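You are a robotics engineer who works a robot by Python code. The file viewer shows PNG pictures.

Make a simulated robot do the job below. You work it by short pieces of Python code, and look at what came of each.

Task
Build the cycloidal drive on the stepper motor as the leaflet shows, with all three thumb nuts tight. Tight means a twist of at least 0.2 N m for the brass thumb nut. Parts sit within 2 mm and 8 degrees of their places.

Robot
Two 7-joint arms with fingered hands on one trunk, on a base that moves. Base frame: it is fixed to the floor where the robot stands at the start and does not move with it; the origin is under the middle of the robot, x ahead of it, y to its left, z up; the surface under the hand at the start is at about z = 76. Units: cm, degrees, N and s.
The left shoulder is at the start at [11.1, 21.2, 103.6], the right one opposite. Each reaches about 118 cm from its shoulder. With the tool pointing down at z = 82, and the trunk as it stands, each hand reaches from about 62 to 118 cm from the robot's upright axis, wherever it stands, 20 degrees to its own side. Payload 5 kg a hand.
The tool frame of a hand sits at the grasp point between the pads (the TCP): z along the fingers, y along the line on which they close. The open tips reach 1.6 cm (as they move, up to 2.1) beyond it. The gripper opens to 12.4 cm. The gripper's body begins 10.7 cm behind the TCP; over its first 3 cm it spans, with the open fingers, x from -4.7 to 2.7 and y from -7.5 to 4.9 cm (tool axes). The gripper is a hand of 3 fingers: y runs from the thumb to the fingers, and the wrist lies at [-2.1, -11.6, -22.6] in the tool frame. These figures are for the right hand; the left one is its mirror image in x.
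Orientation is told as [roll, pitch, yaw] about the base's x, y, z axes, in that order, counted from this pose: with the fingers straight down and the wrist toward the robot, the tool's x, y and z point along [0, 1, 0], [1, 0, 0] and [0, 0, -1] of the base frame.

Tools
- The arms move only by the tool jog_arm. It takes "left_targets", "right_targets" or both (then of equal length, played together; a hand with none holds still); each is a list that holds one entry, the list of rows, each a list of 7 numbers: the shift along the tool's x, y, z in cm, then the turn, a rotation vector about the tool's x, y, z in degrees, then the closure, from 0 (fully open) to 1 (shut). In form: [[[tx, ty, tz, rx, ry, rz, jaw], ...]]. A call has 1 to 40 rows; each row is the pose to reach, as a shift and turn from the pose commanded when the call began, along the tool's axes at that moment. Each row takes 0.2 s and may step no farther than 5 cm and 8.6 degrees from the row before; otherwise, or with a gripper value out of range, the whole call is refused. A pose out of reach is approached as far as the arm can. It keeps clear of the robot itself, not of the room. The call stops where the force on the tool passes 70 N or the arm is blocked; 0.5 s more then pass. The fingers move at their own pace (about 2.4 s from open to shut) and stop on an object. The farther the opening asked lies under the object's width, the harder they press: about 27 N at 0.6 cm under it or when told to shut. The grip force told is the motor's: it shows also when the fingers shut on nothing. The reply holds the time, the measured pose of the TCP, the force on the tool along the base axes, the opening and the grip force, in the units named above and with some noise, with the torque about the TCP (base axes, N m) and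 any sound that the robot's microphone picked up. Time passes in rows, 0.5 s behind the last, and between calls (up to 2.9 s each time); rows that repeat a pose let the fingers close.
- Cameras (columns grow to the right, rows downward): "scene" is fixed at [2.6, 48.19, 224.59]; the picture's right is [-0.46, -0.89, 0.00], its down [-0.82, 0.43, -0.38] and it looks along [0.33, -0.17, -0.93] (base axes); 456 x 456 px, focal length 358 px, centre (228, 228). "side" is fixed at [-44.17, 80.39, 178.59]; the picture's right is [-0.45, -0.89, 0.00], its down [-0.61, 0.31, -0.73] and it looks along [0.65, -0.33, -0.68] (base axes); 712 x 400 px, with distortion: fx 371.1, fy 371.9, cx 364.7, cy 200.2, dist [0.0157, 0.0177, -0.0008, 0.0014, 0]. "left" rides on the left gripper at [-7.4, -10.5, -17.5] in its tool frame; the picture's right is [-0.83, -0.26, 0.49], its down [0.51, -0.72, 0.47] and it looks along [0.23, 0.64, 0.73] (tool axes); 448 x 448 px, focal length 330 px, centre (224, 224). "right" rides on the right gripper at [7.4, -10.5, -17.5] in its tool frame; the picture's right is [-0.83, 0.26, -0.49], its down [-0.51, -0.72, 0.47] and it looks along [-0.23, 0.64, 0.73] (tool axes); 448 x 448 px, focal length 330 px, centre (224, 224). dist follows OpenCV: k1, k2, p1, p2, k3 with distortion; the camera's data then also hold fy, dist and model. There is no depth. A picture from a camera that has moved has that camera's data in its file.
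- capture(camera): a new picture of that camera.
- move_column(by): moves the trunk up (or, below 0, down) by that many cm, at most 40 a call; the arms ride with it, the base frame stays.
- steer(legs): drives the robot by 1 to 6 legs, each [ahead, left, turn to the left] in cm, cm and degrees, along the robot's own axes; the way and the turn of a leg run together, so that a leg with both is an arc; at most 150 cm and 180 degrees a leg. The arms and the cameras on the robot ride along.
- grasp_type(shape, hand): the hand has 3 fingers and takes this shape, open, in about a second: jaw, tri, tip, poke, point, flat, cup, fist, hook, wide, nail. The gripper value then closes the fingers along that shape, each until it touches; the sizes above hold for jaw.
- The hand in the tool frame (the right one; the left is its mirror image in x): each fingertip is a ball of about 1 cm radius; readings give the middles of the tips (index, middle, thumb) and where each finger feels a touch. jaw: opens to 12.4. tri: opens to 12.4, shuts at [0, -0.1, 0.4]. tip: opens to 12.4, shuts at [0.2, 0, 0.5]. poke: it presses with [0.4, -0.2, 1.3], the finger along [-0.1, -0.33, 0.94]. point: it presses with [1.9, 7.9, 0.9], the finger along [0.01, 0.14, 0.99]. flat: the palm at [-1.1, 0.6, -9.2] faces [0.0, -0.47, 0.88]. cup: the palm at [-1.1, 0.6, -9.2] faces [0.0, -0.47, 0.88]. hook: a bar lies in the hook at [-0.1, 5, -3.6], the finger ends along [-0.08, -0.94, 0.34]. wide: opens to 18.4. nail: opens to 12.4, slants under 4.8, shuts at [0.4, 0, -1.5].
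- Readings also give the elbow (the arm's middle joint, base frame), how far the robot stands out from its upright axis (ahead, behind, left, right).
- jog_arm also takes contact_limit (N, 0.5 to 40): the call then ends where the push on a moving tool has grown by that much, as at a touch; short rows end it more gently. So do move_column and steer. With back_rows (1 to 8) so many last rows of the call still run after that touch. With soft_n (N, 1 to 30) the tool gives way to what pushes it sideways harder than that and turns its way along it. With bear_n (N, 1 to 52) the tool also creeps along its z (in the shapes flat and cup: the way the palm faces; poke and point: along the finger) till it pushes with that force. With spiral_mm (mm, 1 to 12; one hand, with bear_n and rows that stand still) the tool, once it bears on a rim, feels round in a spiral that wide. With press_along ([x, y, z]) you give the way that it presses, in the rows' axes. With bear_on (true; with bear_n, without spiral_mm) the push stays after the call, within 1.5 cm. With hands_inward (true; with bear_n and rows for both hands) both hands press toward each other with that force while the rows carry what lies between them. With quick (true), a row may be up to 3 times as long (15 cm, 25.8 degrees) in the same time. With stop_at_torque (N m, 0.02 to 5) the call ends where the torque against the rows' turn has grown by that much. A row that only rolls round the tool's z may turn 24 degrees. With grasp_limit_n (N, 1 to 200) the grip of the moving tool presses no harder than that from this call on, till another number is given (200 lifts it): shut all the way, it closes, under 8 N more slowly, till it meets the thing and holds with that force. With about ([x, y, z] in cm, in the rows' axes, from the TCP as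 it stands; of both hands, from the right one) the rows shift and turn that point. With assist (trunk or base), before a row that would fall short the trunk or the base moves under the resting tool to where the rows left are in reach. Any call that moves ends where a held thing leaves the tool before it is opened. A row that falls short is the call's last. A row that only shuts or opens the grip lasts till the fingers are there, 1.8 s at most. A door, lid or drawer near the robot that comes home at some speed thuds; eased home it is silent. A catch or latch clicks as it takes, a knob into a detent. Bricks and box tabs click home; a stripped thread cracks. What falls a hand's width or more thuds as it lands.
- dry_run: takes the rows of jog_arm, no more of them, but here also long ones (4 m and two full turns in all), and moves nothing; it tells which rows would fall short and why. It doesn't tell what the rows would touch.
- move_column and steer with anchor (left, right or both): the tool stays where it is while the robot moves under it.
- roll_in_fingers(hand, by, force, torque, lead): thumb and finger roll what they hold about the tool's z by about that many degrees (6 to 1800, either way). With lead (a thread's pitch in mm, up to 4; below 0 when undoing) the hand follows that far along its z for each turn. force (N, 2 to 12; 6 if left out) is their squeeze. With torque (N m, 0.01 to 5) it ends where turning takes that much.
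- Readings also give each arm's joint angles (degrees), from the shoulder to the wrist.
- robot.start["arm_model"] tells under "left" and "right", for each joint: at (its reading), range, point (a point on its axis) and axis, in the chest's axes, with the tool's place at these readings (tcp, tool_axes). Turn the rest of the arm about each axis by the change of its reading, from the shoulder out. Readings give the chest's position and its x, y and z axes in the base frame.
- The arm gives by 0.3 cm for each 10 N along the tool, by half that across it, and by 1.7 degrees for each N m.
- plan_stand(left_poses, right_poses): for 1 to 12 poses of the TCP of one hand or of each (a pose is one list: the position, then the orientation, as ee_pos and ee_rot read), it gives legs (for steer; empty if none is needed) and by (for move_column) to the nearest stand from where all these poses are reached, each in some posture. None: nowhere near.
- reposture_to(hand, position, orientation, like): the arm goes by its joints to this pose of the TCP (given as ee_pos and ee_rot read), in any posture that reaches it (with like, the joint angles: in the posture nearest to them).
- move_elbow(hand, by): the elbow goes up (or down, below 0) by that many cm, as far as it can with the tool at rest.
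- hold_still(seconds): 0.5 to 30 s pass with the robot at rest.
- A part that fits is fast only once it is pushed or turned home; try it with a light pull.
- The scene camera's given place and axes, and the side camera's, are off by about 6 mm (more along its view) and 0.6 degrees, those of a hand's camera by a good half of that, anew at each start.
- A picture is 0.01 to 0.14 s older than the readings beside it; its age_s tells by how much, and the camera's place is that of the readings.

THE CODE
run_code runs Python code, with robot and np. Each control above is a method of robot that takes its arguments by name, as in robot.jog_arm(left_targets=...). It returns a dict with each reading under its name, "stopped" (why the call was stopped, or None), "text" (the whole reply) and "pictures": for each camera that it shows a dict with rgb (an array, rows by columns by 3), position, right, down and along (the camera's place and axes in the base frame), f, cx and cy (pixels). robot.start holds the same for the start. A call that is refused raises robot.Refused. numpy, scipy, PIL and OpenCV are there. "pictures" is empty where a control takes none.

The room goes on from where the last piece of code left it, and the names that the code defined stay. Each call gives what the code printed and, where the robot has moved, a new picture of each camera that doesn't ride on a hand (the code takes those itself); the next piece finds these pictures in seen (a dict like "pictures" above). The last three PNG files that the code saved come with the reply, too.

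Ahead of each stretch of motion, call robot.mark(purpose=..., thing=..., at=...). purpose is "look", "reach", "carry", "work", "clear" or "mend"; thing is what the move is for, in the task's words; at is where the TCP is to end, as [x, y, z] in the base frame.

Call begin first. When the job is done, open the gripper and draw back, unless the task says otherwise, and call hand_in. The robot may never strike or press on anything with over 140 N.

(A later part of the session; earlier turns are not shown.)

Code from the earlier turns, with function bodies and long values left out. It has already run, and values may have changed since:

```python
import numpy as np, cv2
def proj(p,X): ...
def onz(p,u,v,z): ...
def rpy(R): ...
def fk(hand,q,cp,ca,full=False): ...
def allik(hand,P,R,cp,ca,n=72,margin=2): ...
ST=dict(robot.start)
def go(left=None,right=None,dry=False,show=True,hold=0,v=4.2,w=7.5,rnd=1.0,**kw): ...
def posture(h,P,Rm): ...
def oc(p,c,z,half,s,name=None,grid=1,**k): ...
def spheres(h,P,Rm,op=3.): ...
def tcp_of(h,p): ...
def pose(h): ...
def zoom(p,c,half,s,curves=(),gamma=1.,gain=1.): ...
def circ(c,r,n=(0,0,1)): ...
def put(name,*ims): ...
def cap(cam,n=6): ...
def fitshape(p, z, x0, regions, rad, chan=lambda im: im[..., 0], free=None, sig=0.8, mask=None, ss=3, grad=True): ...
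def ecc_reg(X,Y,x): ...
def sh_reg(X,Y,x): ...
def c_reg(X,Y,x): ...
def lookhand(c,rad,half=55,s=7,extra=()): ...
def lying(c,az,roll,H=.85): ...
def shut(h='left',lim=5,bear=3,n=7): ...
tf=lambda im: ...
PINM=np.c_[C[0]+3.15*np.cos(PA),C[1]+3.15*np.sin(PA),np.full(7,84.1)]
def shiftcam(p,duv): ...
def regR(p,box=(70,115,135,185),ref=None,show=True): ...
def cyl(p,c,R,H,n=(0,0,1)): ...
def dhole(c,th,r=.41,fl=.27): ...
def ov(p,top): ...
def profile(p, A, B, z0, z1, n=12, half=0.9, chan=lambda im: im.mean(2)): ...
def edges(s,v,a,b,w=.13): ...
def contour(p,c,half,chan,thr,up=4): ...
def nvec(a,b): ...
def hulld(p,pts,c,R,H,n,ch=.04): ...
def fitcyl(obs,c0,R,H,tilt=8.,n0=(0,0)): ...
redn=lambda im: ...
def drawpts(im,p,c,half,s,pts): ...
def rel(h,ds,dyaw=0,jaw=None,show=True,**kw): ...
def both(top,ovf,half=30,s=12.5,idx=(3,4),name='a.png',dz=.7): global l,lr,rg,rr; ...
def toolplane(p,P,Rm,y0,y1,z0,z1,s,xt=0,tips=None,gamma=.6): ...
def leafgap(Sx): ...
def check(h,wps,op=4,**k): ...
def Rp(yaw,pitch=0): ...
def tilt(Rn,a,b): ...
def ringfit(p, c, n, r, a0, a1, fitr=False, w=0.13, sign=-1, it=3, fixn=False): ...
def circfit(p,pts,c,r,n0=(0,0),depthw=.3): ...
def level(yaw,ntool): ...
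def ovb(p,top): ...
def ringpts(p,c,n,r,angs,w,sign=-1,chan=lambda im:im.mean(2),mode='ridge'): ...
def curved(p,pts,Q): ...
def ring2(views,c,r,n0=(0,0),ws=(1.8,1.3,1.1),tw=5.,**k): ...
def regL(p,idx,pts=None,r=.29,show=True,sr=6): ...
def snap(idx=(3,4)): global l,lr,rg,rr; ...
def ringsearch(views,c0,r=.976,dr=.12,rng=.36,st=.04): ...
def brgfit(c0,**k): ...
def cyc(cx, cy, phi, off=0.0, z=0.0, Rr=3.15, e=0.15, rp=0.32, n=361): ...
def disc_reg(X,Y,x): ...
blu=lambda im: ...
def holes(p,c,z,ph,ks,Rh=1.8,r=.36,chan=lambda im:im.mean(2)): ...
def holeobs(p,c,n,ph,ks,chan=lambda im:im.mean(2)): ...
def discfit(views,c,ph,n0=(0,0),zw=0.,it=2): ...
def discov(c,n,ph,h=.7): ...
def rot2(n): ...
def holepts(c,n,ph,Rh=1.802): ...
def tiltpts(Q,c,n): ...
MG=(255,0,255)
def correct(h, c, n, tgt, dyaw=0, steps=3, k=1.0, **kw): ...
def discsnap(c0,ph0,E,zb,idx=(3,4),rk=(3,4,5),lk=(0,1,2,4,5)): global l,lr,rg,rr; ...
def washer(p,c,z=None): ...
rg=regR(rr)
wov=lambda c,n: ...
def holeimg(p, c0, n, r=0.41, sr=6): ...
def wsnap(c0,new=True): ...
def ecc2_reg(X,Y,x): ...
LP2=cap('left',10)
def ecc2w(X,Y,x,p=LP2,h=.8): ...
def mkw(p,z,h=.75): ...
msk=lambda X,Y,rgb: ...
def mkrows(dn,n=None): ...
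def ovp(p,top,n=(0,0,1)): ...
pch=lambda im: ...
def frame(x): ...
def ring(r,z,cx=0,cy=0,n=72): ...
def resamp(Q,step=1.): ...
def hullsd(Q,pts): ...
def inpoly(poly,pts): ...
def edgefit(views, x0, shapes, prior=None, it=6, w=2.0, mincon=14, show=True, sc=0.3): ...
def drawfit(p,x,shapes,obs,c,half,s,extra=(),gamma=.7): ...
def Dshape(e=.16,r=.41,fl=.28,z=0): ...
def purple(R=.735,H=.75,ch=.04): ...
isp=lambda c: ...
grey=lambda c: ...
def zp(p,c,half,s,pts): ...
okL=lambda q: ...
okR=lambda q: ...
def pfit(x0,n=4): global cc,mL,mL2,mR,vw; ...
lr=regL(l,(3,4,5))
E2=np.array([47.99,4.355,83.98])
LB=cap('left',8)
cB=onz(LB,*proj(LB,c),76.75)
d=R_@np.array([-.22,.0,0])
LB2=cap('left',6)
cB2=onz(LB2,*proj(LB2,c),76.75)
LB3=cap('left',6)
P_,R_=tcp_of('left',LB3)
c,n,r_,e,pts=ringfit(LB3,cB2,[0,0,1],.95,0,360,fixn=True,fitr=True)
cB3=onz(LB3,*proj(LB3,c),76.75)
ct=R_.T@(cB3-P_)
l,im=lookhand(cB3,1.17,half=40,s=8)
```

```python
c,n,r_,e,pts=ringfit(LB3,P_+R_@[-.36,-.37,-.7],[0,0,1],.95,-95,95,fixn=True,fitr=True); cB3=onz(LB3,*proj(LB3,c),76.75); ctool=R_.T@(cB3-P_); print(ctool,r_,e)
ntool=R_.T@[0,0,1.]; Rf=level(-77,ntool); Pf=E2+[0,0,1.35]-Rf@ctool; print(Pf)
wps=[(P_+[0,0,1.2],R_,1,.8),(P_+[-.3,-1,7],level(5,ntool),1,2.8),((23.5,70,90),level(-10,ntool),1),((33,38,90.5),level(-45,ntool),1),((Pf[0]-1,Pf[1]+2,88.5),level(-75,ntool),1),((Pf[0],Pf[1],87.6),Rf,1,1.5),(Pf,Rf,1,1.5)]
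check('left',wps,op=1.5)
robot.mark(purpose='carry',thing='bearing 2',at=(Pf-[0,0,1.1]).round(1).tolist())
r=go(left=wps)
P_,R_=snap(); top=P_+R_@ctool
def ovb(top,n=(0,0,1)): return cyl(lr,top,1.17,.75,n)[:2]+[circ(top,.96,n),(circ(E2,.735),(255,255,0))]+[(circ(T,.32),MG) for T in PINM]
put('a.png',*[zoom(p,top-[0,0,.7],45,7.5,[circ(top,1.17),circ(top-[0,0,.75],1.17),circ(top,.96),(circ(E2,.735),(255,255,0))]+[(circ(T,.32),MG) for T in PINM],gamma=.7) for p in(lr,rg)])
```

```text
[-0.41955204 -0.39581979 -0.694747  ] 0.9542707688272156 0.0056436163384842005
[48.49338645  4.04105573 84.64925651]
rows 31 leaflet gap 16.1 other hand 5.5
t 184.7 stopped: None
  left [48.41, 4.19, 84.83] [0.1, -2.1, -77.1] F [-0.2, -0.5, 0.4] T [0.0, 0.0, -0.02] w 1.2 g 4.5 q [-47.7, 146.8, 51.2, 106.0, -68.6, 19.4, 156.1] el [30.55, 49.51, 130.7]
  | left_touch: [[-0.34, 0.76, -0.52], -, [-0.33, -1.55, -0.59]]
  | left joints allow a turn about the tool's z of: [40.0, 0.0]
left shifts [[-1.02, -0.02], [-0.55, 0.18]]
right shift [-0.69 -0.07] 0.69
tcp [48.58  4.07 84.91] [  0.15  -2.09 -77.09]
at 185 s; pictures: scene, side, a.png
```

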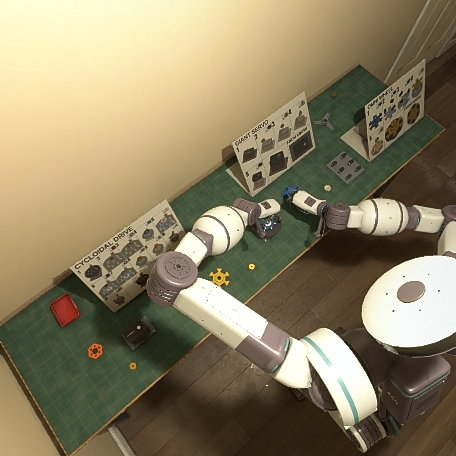

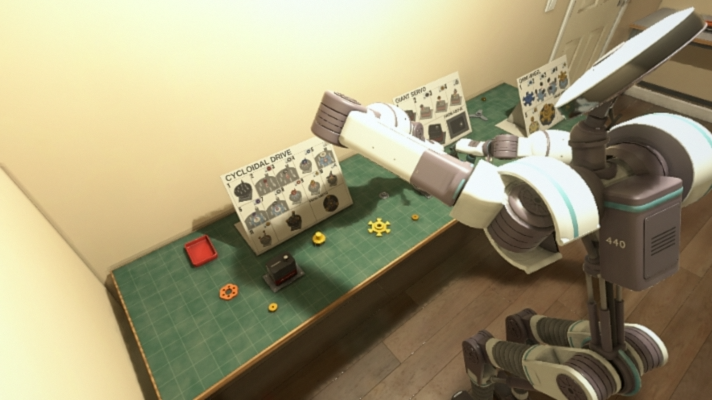

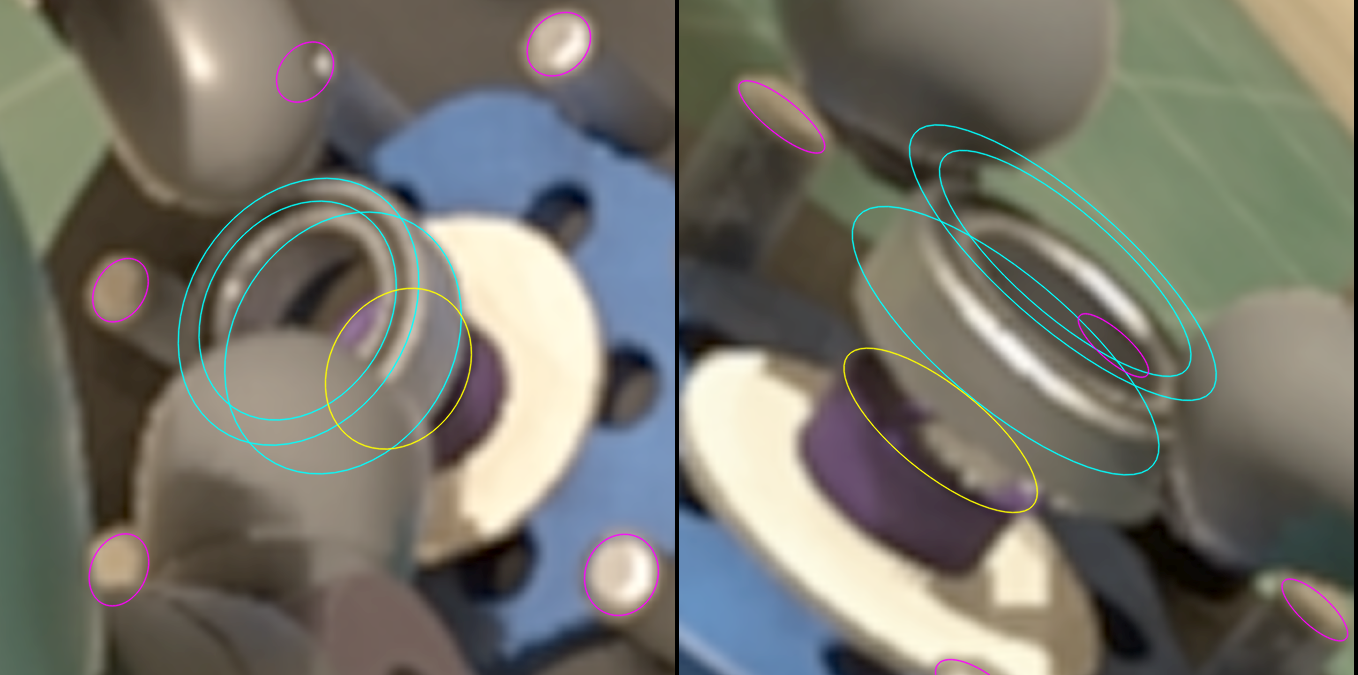

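```python
cB,nB=brgfit(top-[0,0,.25],base=(83.98,83.2),E=E2); print(cB,np.degrees(nB[:2]))
```

```text
ring [48.183  4.246 85.333  0.233  0.1  ] med res 0.14
offset of bottom [ 0.19  -0.11   0.603]
[48.18296837  4.24597721 85.33259606] [0.23253031 0.10027415]
at 185 s; pictures: a.png
```

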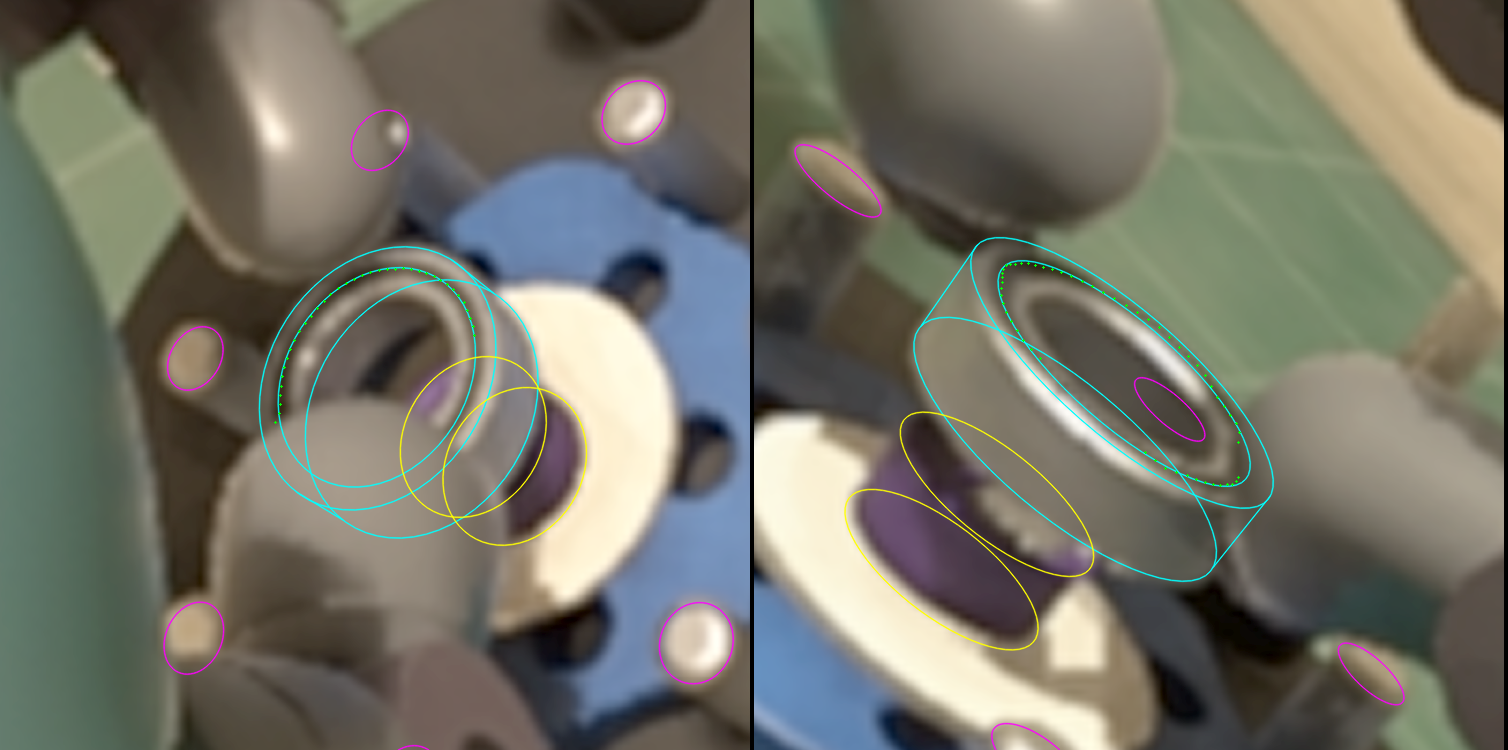

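```python
r=rel('left',[[-.13,.07,-.15],[-.19,.11,-.33],[-.19,.11,-.43]])
P_,R_=snap(); cB,nB=brgfit(E2+[0,0,.92],base=(83.98,83.2),E=E2)
```

```text
t 185.7 stopped: None
  left [48.27, 4.2, 84.45] [0.1, -2.1, -77.1] F [-1.4, -1.2, 0.1] T [0.02, -0.01, 0.01] w 1.2 g 4.2 q [-47.9, 146.8, 50.7, 106.1, -68.8, 18.8, 156.1] el [30.25, 49.73, 130.44]
  | left_touch: [[-0.4, 0.9, -0.51], -, [-0.32, -1.48, -0.55]]
  | left joints allow a turn about the tool's z of: [40.0, 0.0]
left shifts [[-0.21, 0.4], [0.34, 0.18]]
right shift [ 0.89 -0.52] 0.65
tcp [48.3   4.26 84.34] [  0.1   -2.05 -77.18]
ring [47.929  4.434 84.838  0.637 -0.612] med res 0.18
offset of bottom [-0.069  0.087  0.108]
at 186 s; pictures: scene, side, a.png
```

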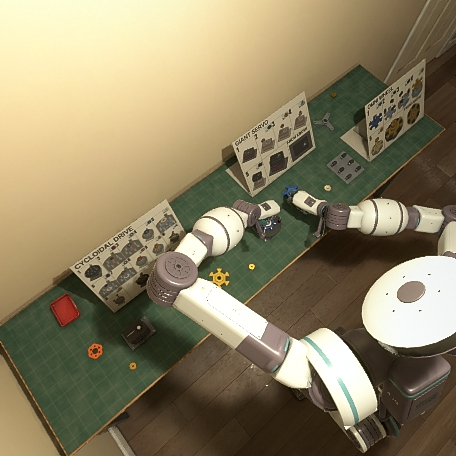

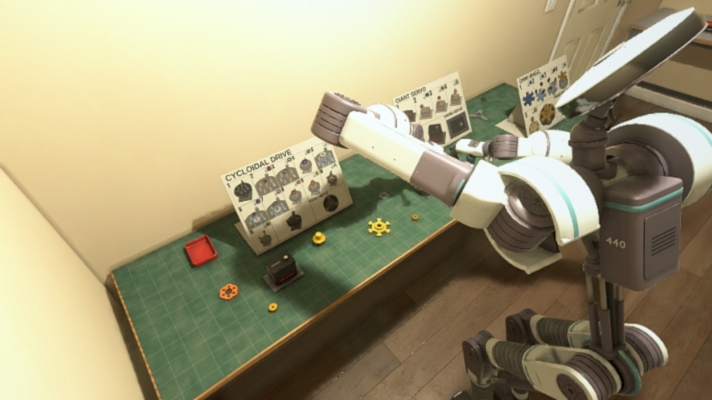

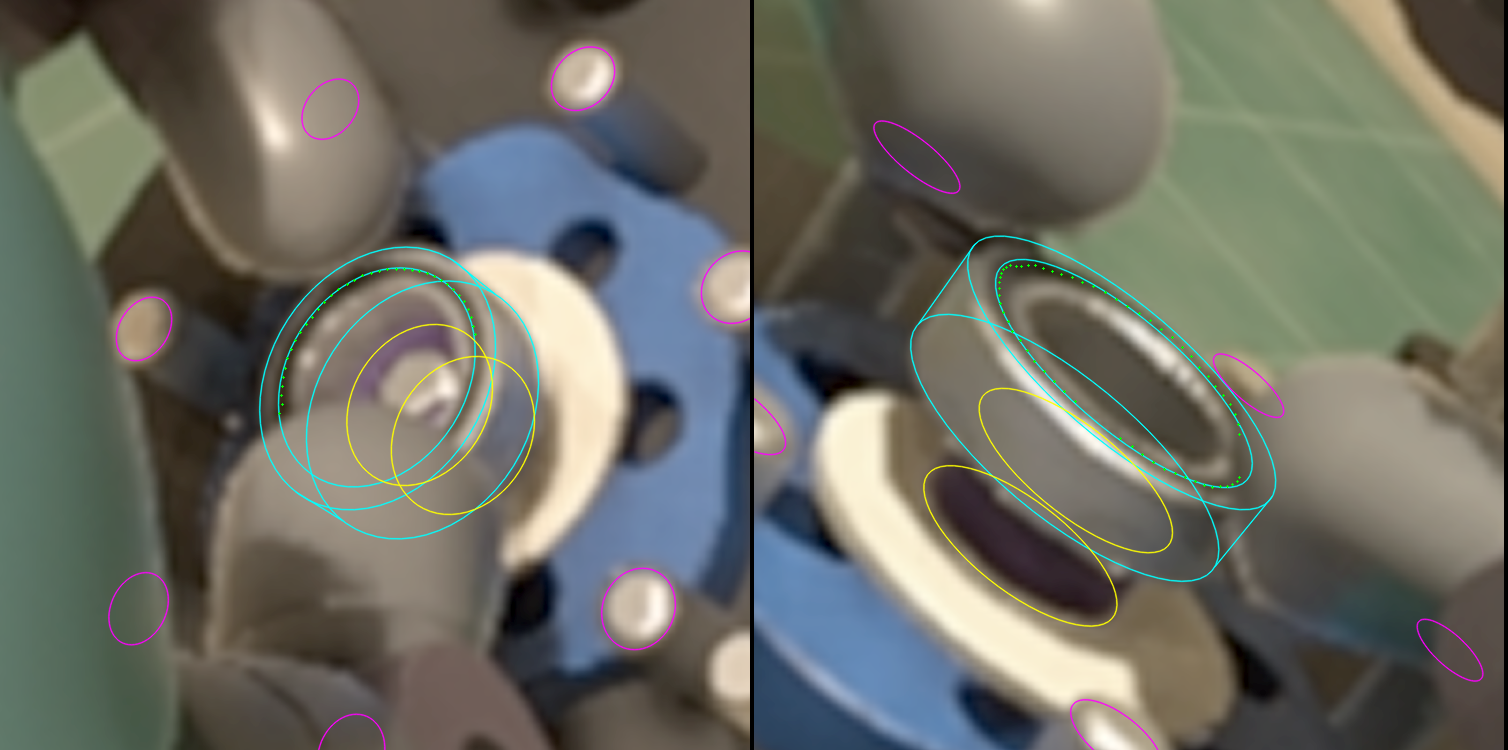

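```python
r=rel('left',[[.07,-.08,-.02],[.07,-.08,-.04]])
P_,R_=snap(); cB,nB=brgfit(E2+[0,0,.82],base=(83.98,83.2),E=E2)
```

```text
t 186.1 stopped: None
  left [48.42, 4.22, 84.32] [0.1, -2.1, -77.1] F [-0.7, 0.3, 0.0] T [-0.02, 0.0, 0.05] w 1.2 g 3.5 q [-47.9, 146.9, 50.7, 106.0, -68.7, 18.9, 156.0] el [30.44, 49.55, 130.42]
  | left_touch: [[-0.41, 0.84, -0.43], -, [-0.29, -1.54, -0.6]]
  | left joints allow a turn about the tool's z of: [40.0, 0.0]
left shifts [[-0.05, 2.4], [0.36, 2.47]]
right shift [ 0.79 -0.64] 0.65
tcp [48.44  4.29 84.23] [  0.14  -2.02 -77.04]
ring [4.8024e+01 4.3560e+00 8.4793e+01 4.7200e-01 6.1000e-02] med res 0.18
offset of bottom [0.028 0.    0.063]
at 186 s; pictures: scene, side, a.png
```

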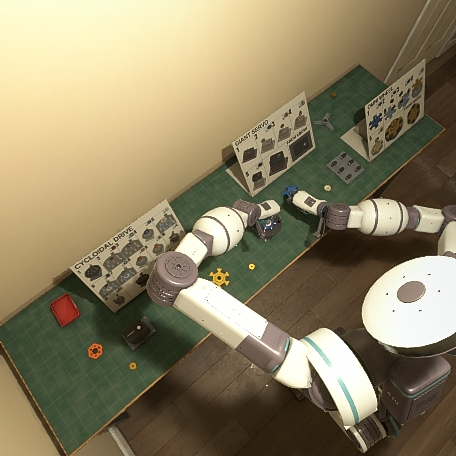

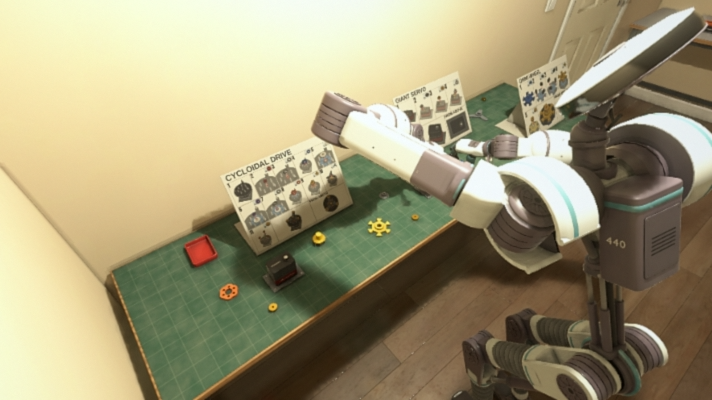

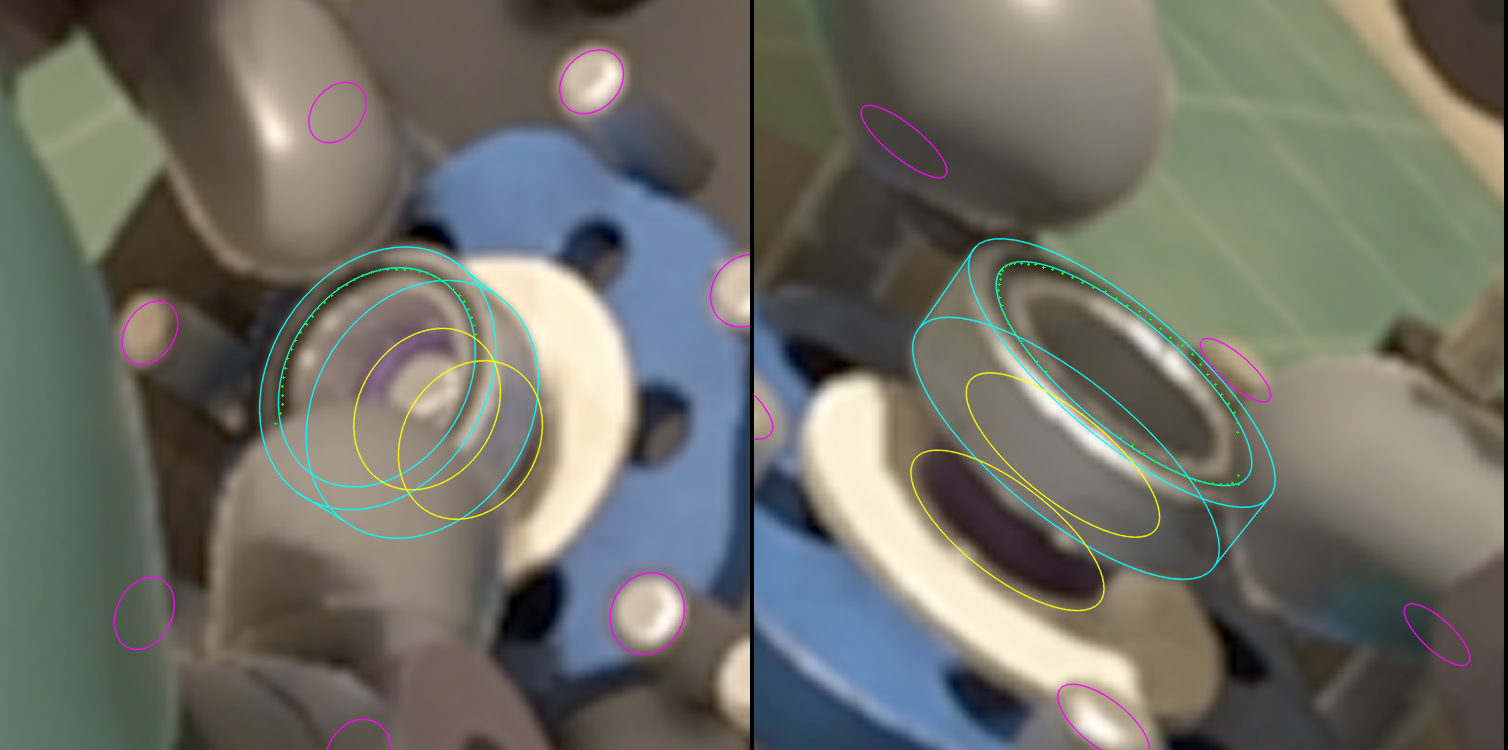

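```python
r=rel('left',[[-.015,0,-.12],[-.015,0,-.26],[-.015,0,-.42],[-.015,0,-.55],[-.015,0,-.55]],contact_limit=2.5)
P_,R_=snap(); cB,nB=brgfit(E2+[0,0,.3],base=(83.98,83.2),E=E2)
```

```text
t 187.6 stopped: stopped in row 5 (left hand): the force on the tool changed by as much as was asked; the commanded pose now lies on the row's line, as far along as the tool got
  left [48.66, 4.06, 84.19] [0.2, -2.4, -77.1] F [-0.5, -0.4, 0.1] T [0.0, 0.0, 0.04] w 0.89 g 3.8 q [-50.4, 146.4, 52.4, 105.2, -70.6, 19.4, 156.5] el [30.16, 49.84, 129.47]
  | left joints allow a turn about the tool's z of: [30.0, 0.0]
  | stopped in row 5 (left hand): the force on the tool changed by as much as was asked; the commanded pose now lies on the row's line, as far along as the tool got
left shifts [[0.46, -0.22], [0.94, -0.06]]
right shift [-4.5   3.44] 0.62
tcp [48.61  4.03 84.19] [  0.32  -2.31 -77.02]
ring [48.006  4.345 84.04  -0.335  0.529] med res 0.15
offset of bottom [ 0.02  -0.017 -0.69 ]
at 188 s; pictures: scene, side, a.png
```

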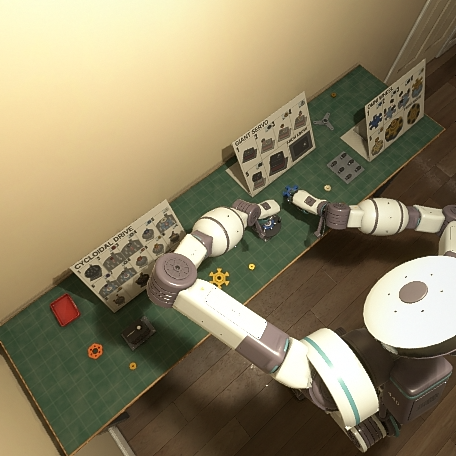

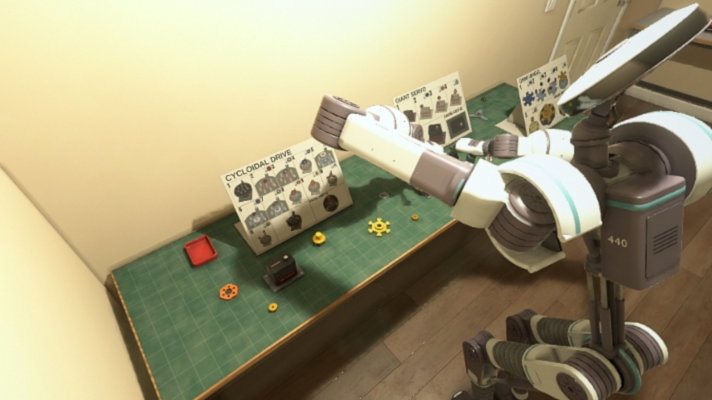

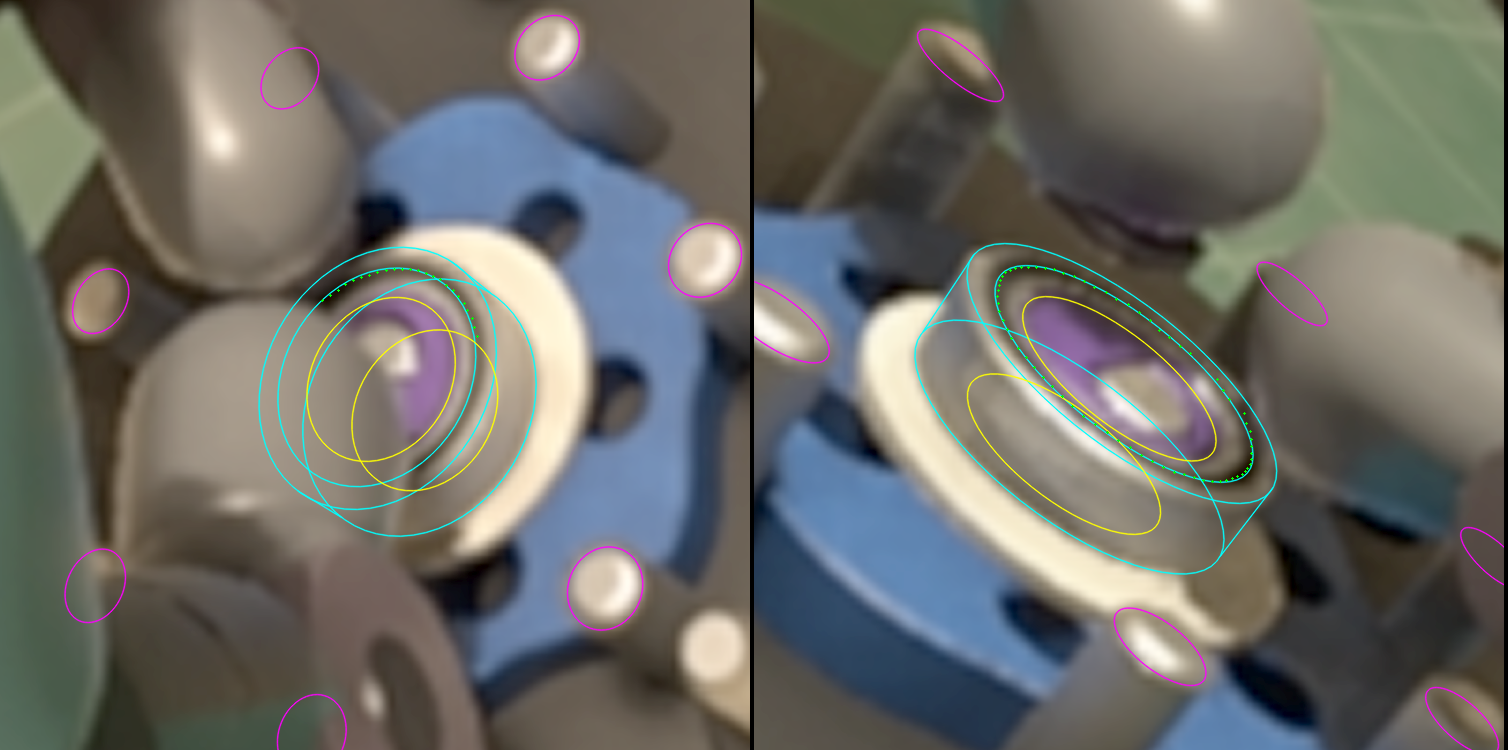

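```python
print(ST['chest position'],ST['chest axes'],ST['trunk travel left (down, up)'] if 'trunk travel left (down, up)' in ST else '')
x,e,sg=fitshape(LP2,76.7,[34.37,89.38,np.radians(17.3),.06,1.19,1.8,.36,np.pi/6],disc_reg,3.3,lambda im:im[...,0],free=[0,1,2,3,4,5,6,7]); print(x.round(3),np.degrees(x[[2,7]]),e)
O2=np.array([x[0],x[1],76.7]); oph=np.degrees(x[2]+x[7]); print(O2,oph)
cp,ca=ST['chest position'],ST['chest axes']; q0=np.array(ST['left_joint angles'])
for yaw in(oph-60,oph):
    Q=allik('left',O2+[0,0,8],Rp(yaw,-2),cp,ca,36); print('yaw',yaw); 
    for q in Q: print(q.round(0))
```

```text
[-12.56, 4.93, 124.24] [[0.8853, -0.0044, -0.4651], [0.005, 1.0, 0.0001], [0.4651, -0.0024, 0.8853]] [-42.7, 13.6]
[3.4365e+01 8.9362e+01 2.9900e-01 6.5000e-02 1.1440e+00 1.8130e+00
 3.5600e-01 5.2000e-01] [17.14588433 29.81324732] 12.7
[34.36492467 89.3621218  76.7       ] 46.95913164607336
yaw -13.04086835392664
[ 13.  61.  36.  74.  85. -71. -47.]
[  5.  66.  35.  74.  93. -65. -47.]
[ -4.  70.  35.  74. 101. -58. -47.]
[-16.  75.  38.  74. 110. -52. -50.]
[-34.  79.  48.  74. 120. -47. -53.]
[ 163.   56.  141.   74. -123.  -45. -121.]
[ 157.   52.  138.   74. -113.  -51. -125.]
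[ 151.   48.  135.   74. -104.  -57. -127.]
[ 145.   44.  131.   74.  -95.  -63. -129.]
[ 138.   40.  127.   74.  -87.  -69. -129.]
[ 132.   37.  123.   74.  -80.  -75. -128.]
[ 126.   34.  118.   74.  -72.  -81. -126.]
[ 120.   31.  113.   74.  -65.  -87. -124.]
[ 114.   29.  108.   74.  -57.  -93. -121.]
[ 107.   28.  103.   74.  -49.  -98. -117.]
[ 101.   27.   98.   74.  -40. -102. -113.]
[  95.   26.   93.   74.  -31. -106. -107.]
[  88.   26.   87.   74.  -21. -109. -102.]
[  82.   27.   82.   74.  -12. -110.  -95.]
[  75.   28.   77.   74.   -1. -111.  -89.]
[  69.   29.   72.   74.    9. -111.  -82.]
[  63.   31.   67.   74.   19. -109.  -75.]
[  56.   34.   62.   74.   28. -107.  -69.]
[  50.   37.   57.   74.   38. -103.  -64.]
[ 44.  40.  53.  74.  46. -99. -59.]
[ 38.  44.  49.  74.  55. -94. -55.]
[ 32.  48.  45.  74.  63. -89. -52.]
[ 26.  52.  42.  74.  70. -83. -49.]
[ 19.  56.  39.  74.  78. -77. -48.]
[ 13.  61.  36.  74. -95.  71. 133.]
[  5.  66.  35.  74. -87.  65. 133.]
[ -4.  70.  35.  74. -79.  58. 133.]
[-16.  75.  38.  74. -70.  52. 130.]
[-34.  79.  48.  74. -60.  47. 127.]
[163.  56. 141.  74.  57.  45.  59.]
[157.  52. 138.  74.  67.  51.  55.]
[151.  48. 135.  74.  76.  57.  53.]
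[145.  44. 131.  74.  85.  63.  51.]
[138.  40. 127.  74.  93.  69.  51.]
[132.  37. 123.  74. 100.  75.  52.]
[126.  34. 118.  74. 108.  81.  54.]
[120.  31. 113.  74. 115.  87.  56.]
[114.  29. 108.  74. 123.  93.  59.]
[107.  28. 103.  74. 131.  98.  63.]
[101.  27.  98.  74. 140. 102.  67.]
[ 95.  26.  93.  74. 149. 106.  73.]
[ 88.  26.  87.  74. 159. 109.  78.]
[  63.   31.   67.   74. -161.  109.  105.]
[  56.   34.   62.   74. -152.  107.  111.]
[  50.   37.   57.   74. -142.  103.  116.]
[  44.   40.   53.   74. -134.   99.  121.]
[  38.   44.   49.   74. -125.   94.  125.]
[  32.   48.   45.   74. -117.   89.  128.]
[  26.   52.   42.   74. -110.   83.  131.]
[  19.   56.   39.   74. -102.   77.  132.]
[ 164.  105. -142.   74.  110.  -52.  -50.]
[ 146.  101. -132.   74.  120.  -47.  -53.]
[ 114.   98. -109.   74.  132.  -42.  -58.]
[ 69.  98. -72.  74. 145. -38. -66.]
[ 36. 101. -48.  74. 161. -35. -75.]
[  -2.  114.  -35.   74. -149.  -37. -107.]
[ -10.  119.  -36.   74. -135.  -40. -115.]
[ -17.  124.  -39.   74. -123.  -45. -121.]
[ -23.  128.  -42.   74. -113.  -51. -125.]
[ -29.  132.  -45.   74. -104.  -57. -127.]
[ -35.  136.  -49.   74.  -95.  -63. -129.]
[ -42.  140.  -53.   74.  -87.  -69. -129.]
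[ -48.  143.  -57.   74.  -80.  -75. -128.]
[ 164.  105. -142.   74.  -70.   52.  130.]
[ 146.  101. -132.   74.  -60.   47.  127.]
[ 114.   98. -109.   74.  -48.   42.  122.]
[ 69.  98. -72.  74. -35.  38. 114.]
[ 36. 101. -48.  74. -19.  35. 105.]
[ 18. 105. -38.  74.  -2.  33.  94.]
[  7. 110. -35.  74.  15.  34.  83.]
[ -2. 114. -35.  74.  31.  37.  73.]
[-10. 119. -36.  74.  45.  40.  65.]
[-17. 124. -39.  74.  57.  45.  59.]
[-23. 128. -42.  74.  67.  51.  55.]
[-29. 132. -45.  74.  76.  57.  53.]
[-35. 136. -49.  74.  85.  63.  51.]
[-42. 140. -53.  74.  93.  69.  51.]
[-48. 143. -57.  74. 100.  75.  52.]
yaw 46.95913164607336
[ 15.  49.  39.  94.  33. -74.  25.]
[  8.  55.  37.  94.  37. -70.  31.]
[  0.  61.  37.  94.  42. -65.  38.]
[ -9.  66.  38.  94.  45. -60.  44.]
[-22.  72.  43.  94.  48. -54.  50.]
[-41.  76.  54.  94.  51. -49.  56.]
[ 162.   43.  139.   94.  -41.  -17. -142.]
[ 155.   38.  136.   94.  -50.  -23. -127.]
[ 149.   33.  132.   94.  -53.  -29. -116.]
[ 143.   28.  128.   94.  -54.  -35. -107.]
[ 136.   24.  124.   94.  -53.  -41. -100.]
[130.  20. 119.  94. -52. -47. -93.]
[123.  17. 114.  94. -49. -53. -87.]
[116.  15. 109.  94. -46. -58. -81.]
[109.  13. 104.  94. -43. -64. -74.]
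[102.  11.  98.  94. -39. -69. -68.]
[ 95.  11.  92.  94. -34. -73. -62.]
[ 88.  11.  87.  94. -30. -77. -55.]
[ 81.  11.  81.  94. -24. -81. -48.]
[ 74.  13.  75.  94. -19. -83. -41.]
[ 67.  15.  70.  94. -13. -86. -34.]
[ 60.  18.  65.  94.  -7. -87. -26.]
[ 54.  21.  60.  94.  -1. -87. -18.]
[ 47.  25.  55.  94.   5. -87. -11.]
[ 41.  29.  51.  94.  11. -86.  -3.]
[ 34.  34.  47.  94.  17. -84.   4.]
[ 28.  39.  44.  94.  23. -82.  11.]
[ 22.  44.  41.  94.  28. -78.  18.]
[  15.   49.   39.   94. -147.   74. -155.]
[   8.   55.   37.   94. -143.   70. -149.]
[   0.   61.   37.   94. -138.   65. -142.]
[  -9.   66.   38.   94. -135.   60. -136.]
[ -22.   72.   43.   94. -132.   54. -130.]
[ -41.   76.   54.   94. -129.   49. -124.]
[162.  43. 139.  94. 139.  17.  38.]
[155.  38. 136.  94. 130.  23.  53.]
[149.  33. 132.  94. 127.  29.  64.]
[143.  28. 128.  94. 126.  35.  73.]
[136.  24. 124.  94. 127.  41.  80.]
[130.  20. 119.  94. 128.  47.  87.]
[123.  17. 114.  94. 131.  53.  93.]
[116.  15. 109.  94. 134.  58.  99.]
[109.  13. 104.  94. 137.  64. 106.]
[102.  11.  98.  94. 141.  69. 112.]
[ 95.  11.  92.  94. 146.  73. 118.]
[ 88.  11.  87.  94. 150.  77. 125.]
[ 81.  11.  81.  94. 156.  81. 132.]
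[ 74.  13.  75.  94. 161.  83. 139.]
[  28.   39.   44.   94. -157.   82. -169.]
[  22.   44.   41.   94. -152.   78. -162.]
[ 158.  108. -137.   94.   48.  -54.   50.]
[ 139.  104. -126.   94.   51.  -49.   56.]
[ 108.  101. -102.   94.   53.  -43.   63.]
[ 70. 101. -72.  94.  54. -37.  70.]
[ 41. 105. -51.  94.  54. -30.  78.]
[ 24. 109. -42.  94.  51. -24.  88.]
[ 12. 115. -38.  94.  45. -19. 102.]
[  3. 121. -37.  94.  31. -14. 124.]
[ -5. 126. -37.  94.   5. -12. 157.]
[ -12.  132.  -39.   94.  -24.  -13. -167.]
[ -18.  137.  -41.   94.  -41.  -17. -142.]
[ -25.  142.  -44.   94.  -50.  -23. -127.]
[ 158.  108. -137.   94. -132.   54. -130.]
[ 139.  104. -126.   94. -129.   49. -124.]
[ 108.  101. -102.   94. -127.   43. -117.]
[  70.  101.  -72.   94. -126.   37. -110.]
[  41.  105.  -51.   94. -126.   30. -102.]
[  24.  109.  -42.   94. -129.   24.  -92.]
[  12.  115.  -38.   94. -135.   19.  -78.]
[   3.  121.  -37.   94. -149.   14.  -56.]
[-12. 132. -39.  94. 156.  13.  13.]
[-18. 137. -41.  94. 139.  17.  38.]
[-25. 142. -44.  94. 130.  23.  53.]
at 188 s; pictures: none, as the robot has not moved
```

```python
P_,R_=pose('left')
Rk=Rp(oph,-2); Pk=O2-Rk@np.array([-.05,-.1,0]); Pk[2]=76.1
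wps=[(P_+[0,0,3.6],R_,.9,2.),((45,11,89.5),Rp(-68,-2),.7),((34,38,90),Rp(-25,-2),.56),((27,68,90),Rp(25,-2),.54),(Pk+[-2,-3,10],Rp(oph-2,-2),.54),(Pk+[0,0,5],Rk,.54),(Pk+[0,0,1.9],Rk,.54,2.)]
check('left',wps,op=5.6)
r=go(left=wps,dry=True)
```

```text
rows 29 leaflet gap 13.1 other hand 4.6
rows 29 left hand would fall short: row 7 (row 7: joint 2, 7 at its end (1 is at the shoulder); short by 3.0 cm and 5.0 degrees; another posture of the arm reaches the last pose; with assist the robot looks for a place from which the rows are in reach)
left fingertips at the last pose, as now bent (base frame): [[35.5, 89.8, 79.6], [33.1, 90.0, 84.7], [33.6, 88.2, 79.8]]
at 188 s; pictures: scene, side
```

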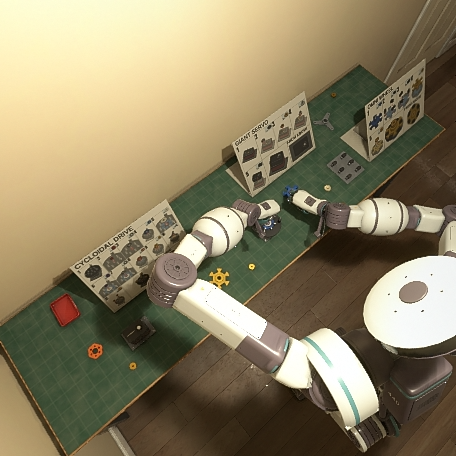

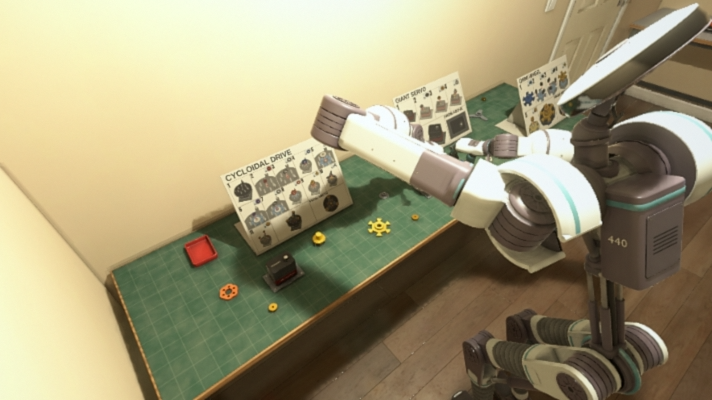

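```python
def mk(y1,y2,y3): return [(P_+[0,0,3.6],R_,.9,2.),((45,11,89.5),Rp(y1,-2),.7),((34,38,90),Rp(y2,-2),.56),((27,68,90),Rp(y3,-2),.54),(Pk+[-2,-3,10],Rp(oph-6,-2),.54),(Pk+[0,0,5],Rk,.54),(Pk+[0,0,1.9],Rk,.54,2.)]
for ys in((-75,-45,-5),(-78,-65,-10),(-82,-75,-20),(-78,-55,10)):
    print(ys); r=go(left=mk(*ys),dry=True)
```

```text
(-75, -45, -5)
rows 30 every row is in reach
left fingertips at the last pose, as now bent (base frame): [[35.5, 89.8, 79.6], [33.1, 90.0, 84.7], [33.6, 88.2, 79.8]]
(-78, -65, -10)
rows 31 left hand would fall short: row 28, 29, 30, 31 (row 28: joint 5, 7 at its end (1 is at the shoulder); short by 3.0 cm and 4.0 degrees; another posture of the arm reaches the last pose; with assist the robot looks for a place from which the rows are in reach)
left fingertips at the last pose, as now bent (base frame): [[35.5, 89.8, 79.6], [33.1, 90.0, 84.7], [33.6, 88.2, 79.8]]
(-82, -75, -20)
rows 32 left hand would fall short: row 29, 30, 31, 32 (row 29: joint 5, 7 at its end (1 is at the shoulder); short by 3.1 cm and 4.0 degrees; another posture of the arm reaches the last pose; with assist the robot looks for a place from which the rows are in reach)
left fingertips at the last pose, as now bent (base frame): [[35.5, 89.8, 79.6], [33.1, 90.0, 84.7], [33.6, 88.2, 79.8]]
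(-78, -55, 10)
rows 30 left hand would fall short: row 27, 28, 29, 30 (row 27: joint 5, 7 at its end (1 is at the shoulder); short by 3.2 cm and 4.0 degrees; another posture of the arm reaches the last pose; with assist the robot looks for a place from which the rows are in reach)
left fingertips at the last pose, as now bent (base frame): [[35.5, 89.8, 79.6], [33.1, 90.0, 84.7], [33.6, 88.2, 79.8]]
at 188 s; pictures: scene, side
```

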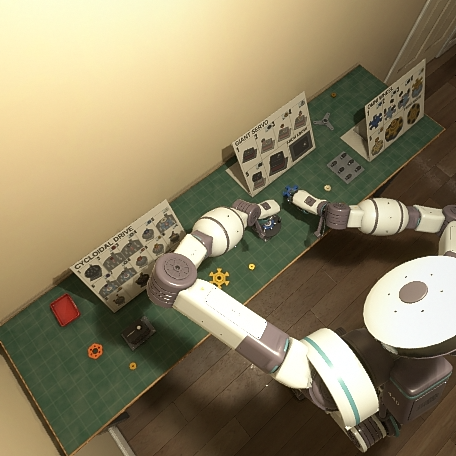

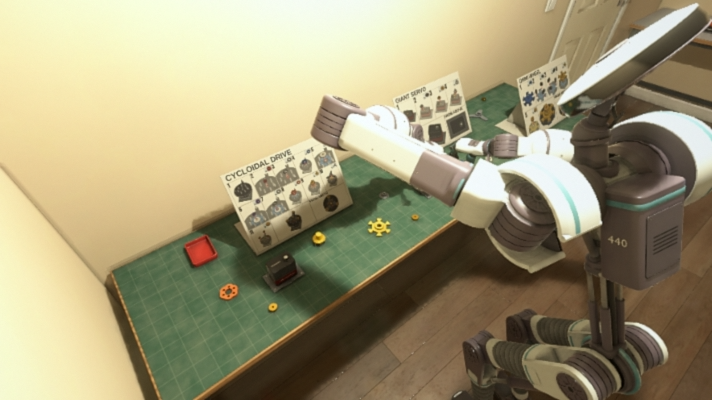

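```python
qa=posture('left',P_+[0,0,6],R_); print(qa)
Q=allik('left',Pk+[0,0,9],Rk,cp,ca,144); qb=Q[np.argmin(np.abs(Q-[50,103,-58,94,54,-32,75]).sum(1))]; print(qb.round())
for s in np.linspace(0,1,11):
    Pq,Rq,pts,_=fk('left',qa+(qb-qa)*s,cp,ca,True); print(round(s,1),Pq.round(0),rpy(Rq).round(0),'elbow',pts[3].round(0),'gap',round(leafgap(spheres('left',Pq,Rq,5)),1))
```

```text
[-46. 144.  55. 108. -69.  24. 158.]
[ 47. 104. -55.  94.  55. -32.  75.]
0.0 [48.  4. 90.] [  0.  -2. -77.] elbow [ 29.  52. 133.] gap 18.7
0.1 [53. 13. 93.] [  2.  -4. -68.] elbow [ 25.  55. 138.] gap 15.8
0.2 [58. 23. 96.] [  5.  -7. -57.] elbow [ 21.  58. 141.] gap 13.2
0.3 [ 61.  34. 100.] [  8. -12. -44.] elbow [ 15.  61. 144.] gap 5.5
0.4 [ 62.  45. 104.] [ 10. -17. -31.] elbow [ 10.  63. 145.] gap 0.8
0.5 [ 62.  58. 106.] [ 10. -22. -17.] elbow [  5.  66. 145.] gap 3.6
0.6 [ 58.  69. 106.] [  8. -24.  -2.] elbow [ -0.  68. 144.] gap 3.9
0.7 [ 53.  79. 104.] [  6. -24.  14.] elbow [ -4.  70. 142.] gap 1.9
0.8 [47. 86. 99.] [  3. -20.  28.] elbow [ -8.  71. 139.] gap 7.5
0.9 [40. 90. 93.] [  1. -12.  39.] elbow [-10.  72. 136.] gap 13.2
1.0 [34. 89. 85.] [ 0. -2. 47.] elbow [-11.  73. 132.] gap 15.4
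at 188 s; pictures: none, as the robot has not moved
```

```python
wps=mk(-75,-45,-5)[:-2]+[(Pk+[0,0,6],Rk,.54),(Pk+[0,0,2.6],Rk,.54,2.)]
r=go(left=wps,dry=True)
if 'every row' in r['text']:
    robot.mark(purpose='reach',thing='orange disc',at=Pk.round(1).tolist())
    r=go(left=wps); print(ST['chest position'],ST['left_fingertips'])
    LO=cap('left',8); P_,R_=tcp_of('left',LO)
    put('a.png',zoom(LO,O2,70,5,discov(O2,np.array([0,0,1.]),oph)[2:]+[cyc(*O2[:2],oph+30,.06,76.7)],gamma=.7),LO['rgb'])
```

```text
rows 30 every row is in reach
left fingertips at the last pose, as now bent (base frame): [[35.5, 89.8, 80.3], [33.1, 90.0, 85.4], [33.6, 88.2, 80.6]]
t 194.5 stopped: None
  left [34.53, 89.66, 78.9] [0.4, -2.2, 46.8] F [0.4, 0.8, 0.8] T [0.04, 0.03, 0.05] w 5.65 g 0.0 q [-10.6, 119.9, -30.5, 91.0, 9.1, -14.7, 148.5] el [5.77, 68.52, 138.58]
  | left joints allow a turn about the tool's z of: [360.0, -40.0]
[-12.56, 4.94, 124.21] [[-0.16, 3.8, -0.79], [1.3, -0.37, -5.68], [-0.21, -4.07, -0.95]]
at 194 s; pictures: scene, side, a.png
```

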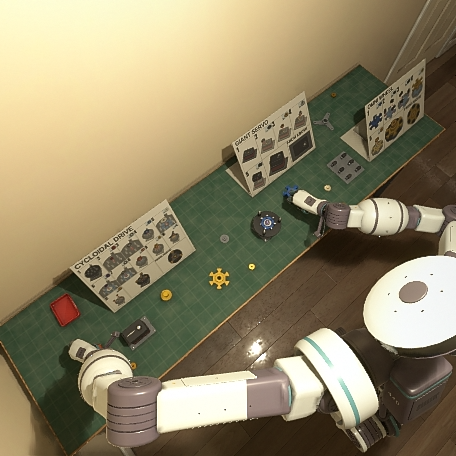

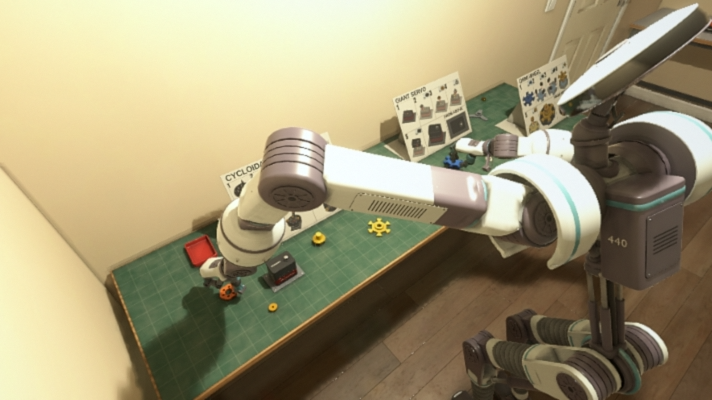

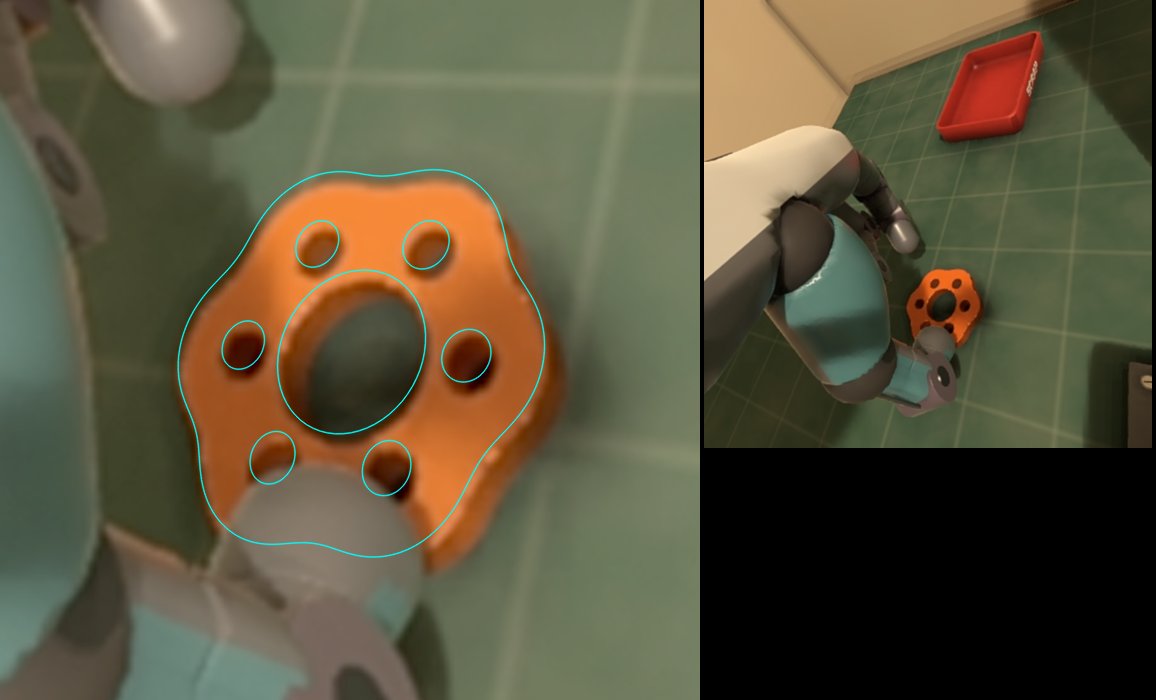

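```python
cO,ph=holes(LO,O2+[-.05,-.05,0],76.7,oph,[0,1,4,5]); cO,ph=holes(LO,cO,76.7,ph,[0,1,4,5]); print(R_.T@(cO-P_),P_,rpy(R_))
put('a.png',zoom(LO,O2,70,5,discov(cO,np.array([0,0,1.]),ph)[2:]+[cyc(*cO[:2],ph+30,.06,76.7)],gamma=.7))
```

```text
holes: centre [34.244 89.234] R 1.806 dir 47.05 res 0.027
holes: centre [34.249 89.238] R 1.804 dir 46.93 res 0.02
[-0.16158015 -0.42535002  2.15518118] [34.37357611 89.592859   78.87037111] [ 0.24032081 -2.16523957 46.72649594]
at 194 s; pictures: a.png
```

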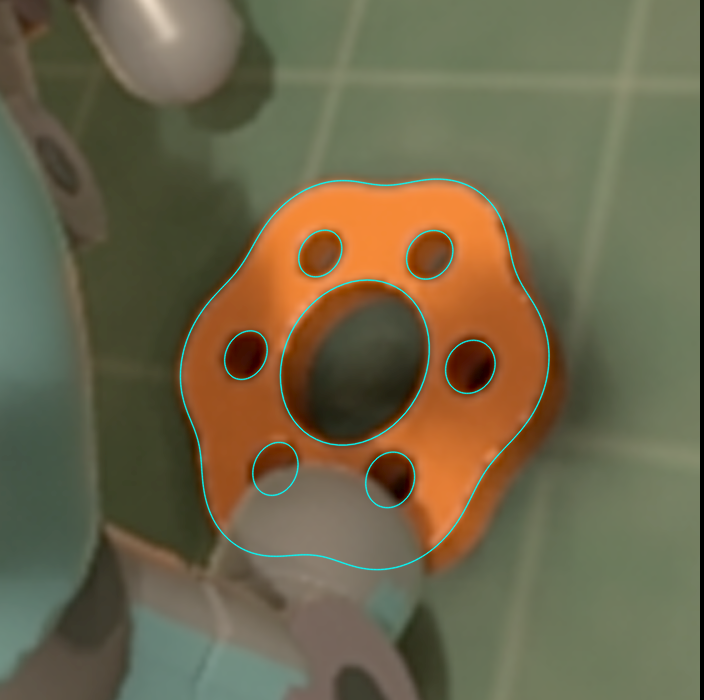

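```python
Pt=cO-R_@np.array([-.12,-.13,-.6]); d=Pt-P_; d[2]=0; print(d)
dz=76.2-78.87
r=rel('left',[d*.7+[0,0,dz*.35],d+[0,0,dz*.7],d+[0,0,dz*.9],d+[0,0,dz]],jaw=[.555,.565,.565,.565],contact_limit=4)
print(ST['left_fingertips'])
LO2=cap('left',8); P_,R_=tcp_of('left',LO2); cO,ph=holes(LO2,cO,76.7,ph,[0,1,2,4,5]); print(R_.T@(cO-P_),P_,rpy(R_))
put('a.png',zoom(LO2,cO,80,5,discov(cO,np.array([0,0,1.]),ph)[2:]+[cyc(*cO[:2],ph+30,.06,76.7)],gamma=.7))
```

```text
[-0.10909353 -0.1596737   0.        ]
t 196.5 stopped: stopped in row 4 (left hand): the force on the tool changed by as much as was asked; the commanded pose now lies on the row's line, as far along as the tool got
  left [34.41, 89.28, 76.35] [0.3, -2.2, 46.7] F [-0.6, 0.5, 0.2] T [-0.03, 0.01, -0.03] w 5.45 g 0.1 q [-13.9, 117.6, -27.0, 90.0, 9.2, -16.2, 147.0] el [5.66, 69.07, 136.61]
  | left_touch: [-, -, [0.07, -3.08, -0.23]]
  | left joints allow a turn about the tool's z of: [360.0, -40.0]
  | stopped in row 4 (left hand): the force on the tool changed by as much as was asked; the commanded pose now lies on the row's line, as far along as the tool got
[[-0.17, 3.59, -1.06], [1.3, -0.37, -5.68], [-0.21, -3.74, -1.12]]
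holes: centre [34.208 89.173] R 1.816 dir 46.67 res 0.016
[ 0.06254651 -0.02187065 -0.40085013] [34.27638733 89.15831135 76.29984138] [ 0.34842077 -2.08989264 46.71552702]
at 196 s; pictures: scene, side, a.png
```

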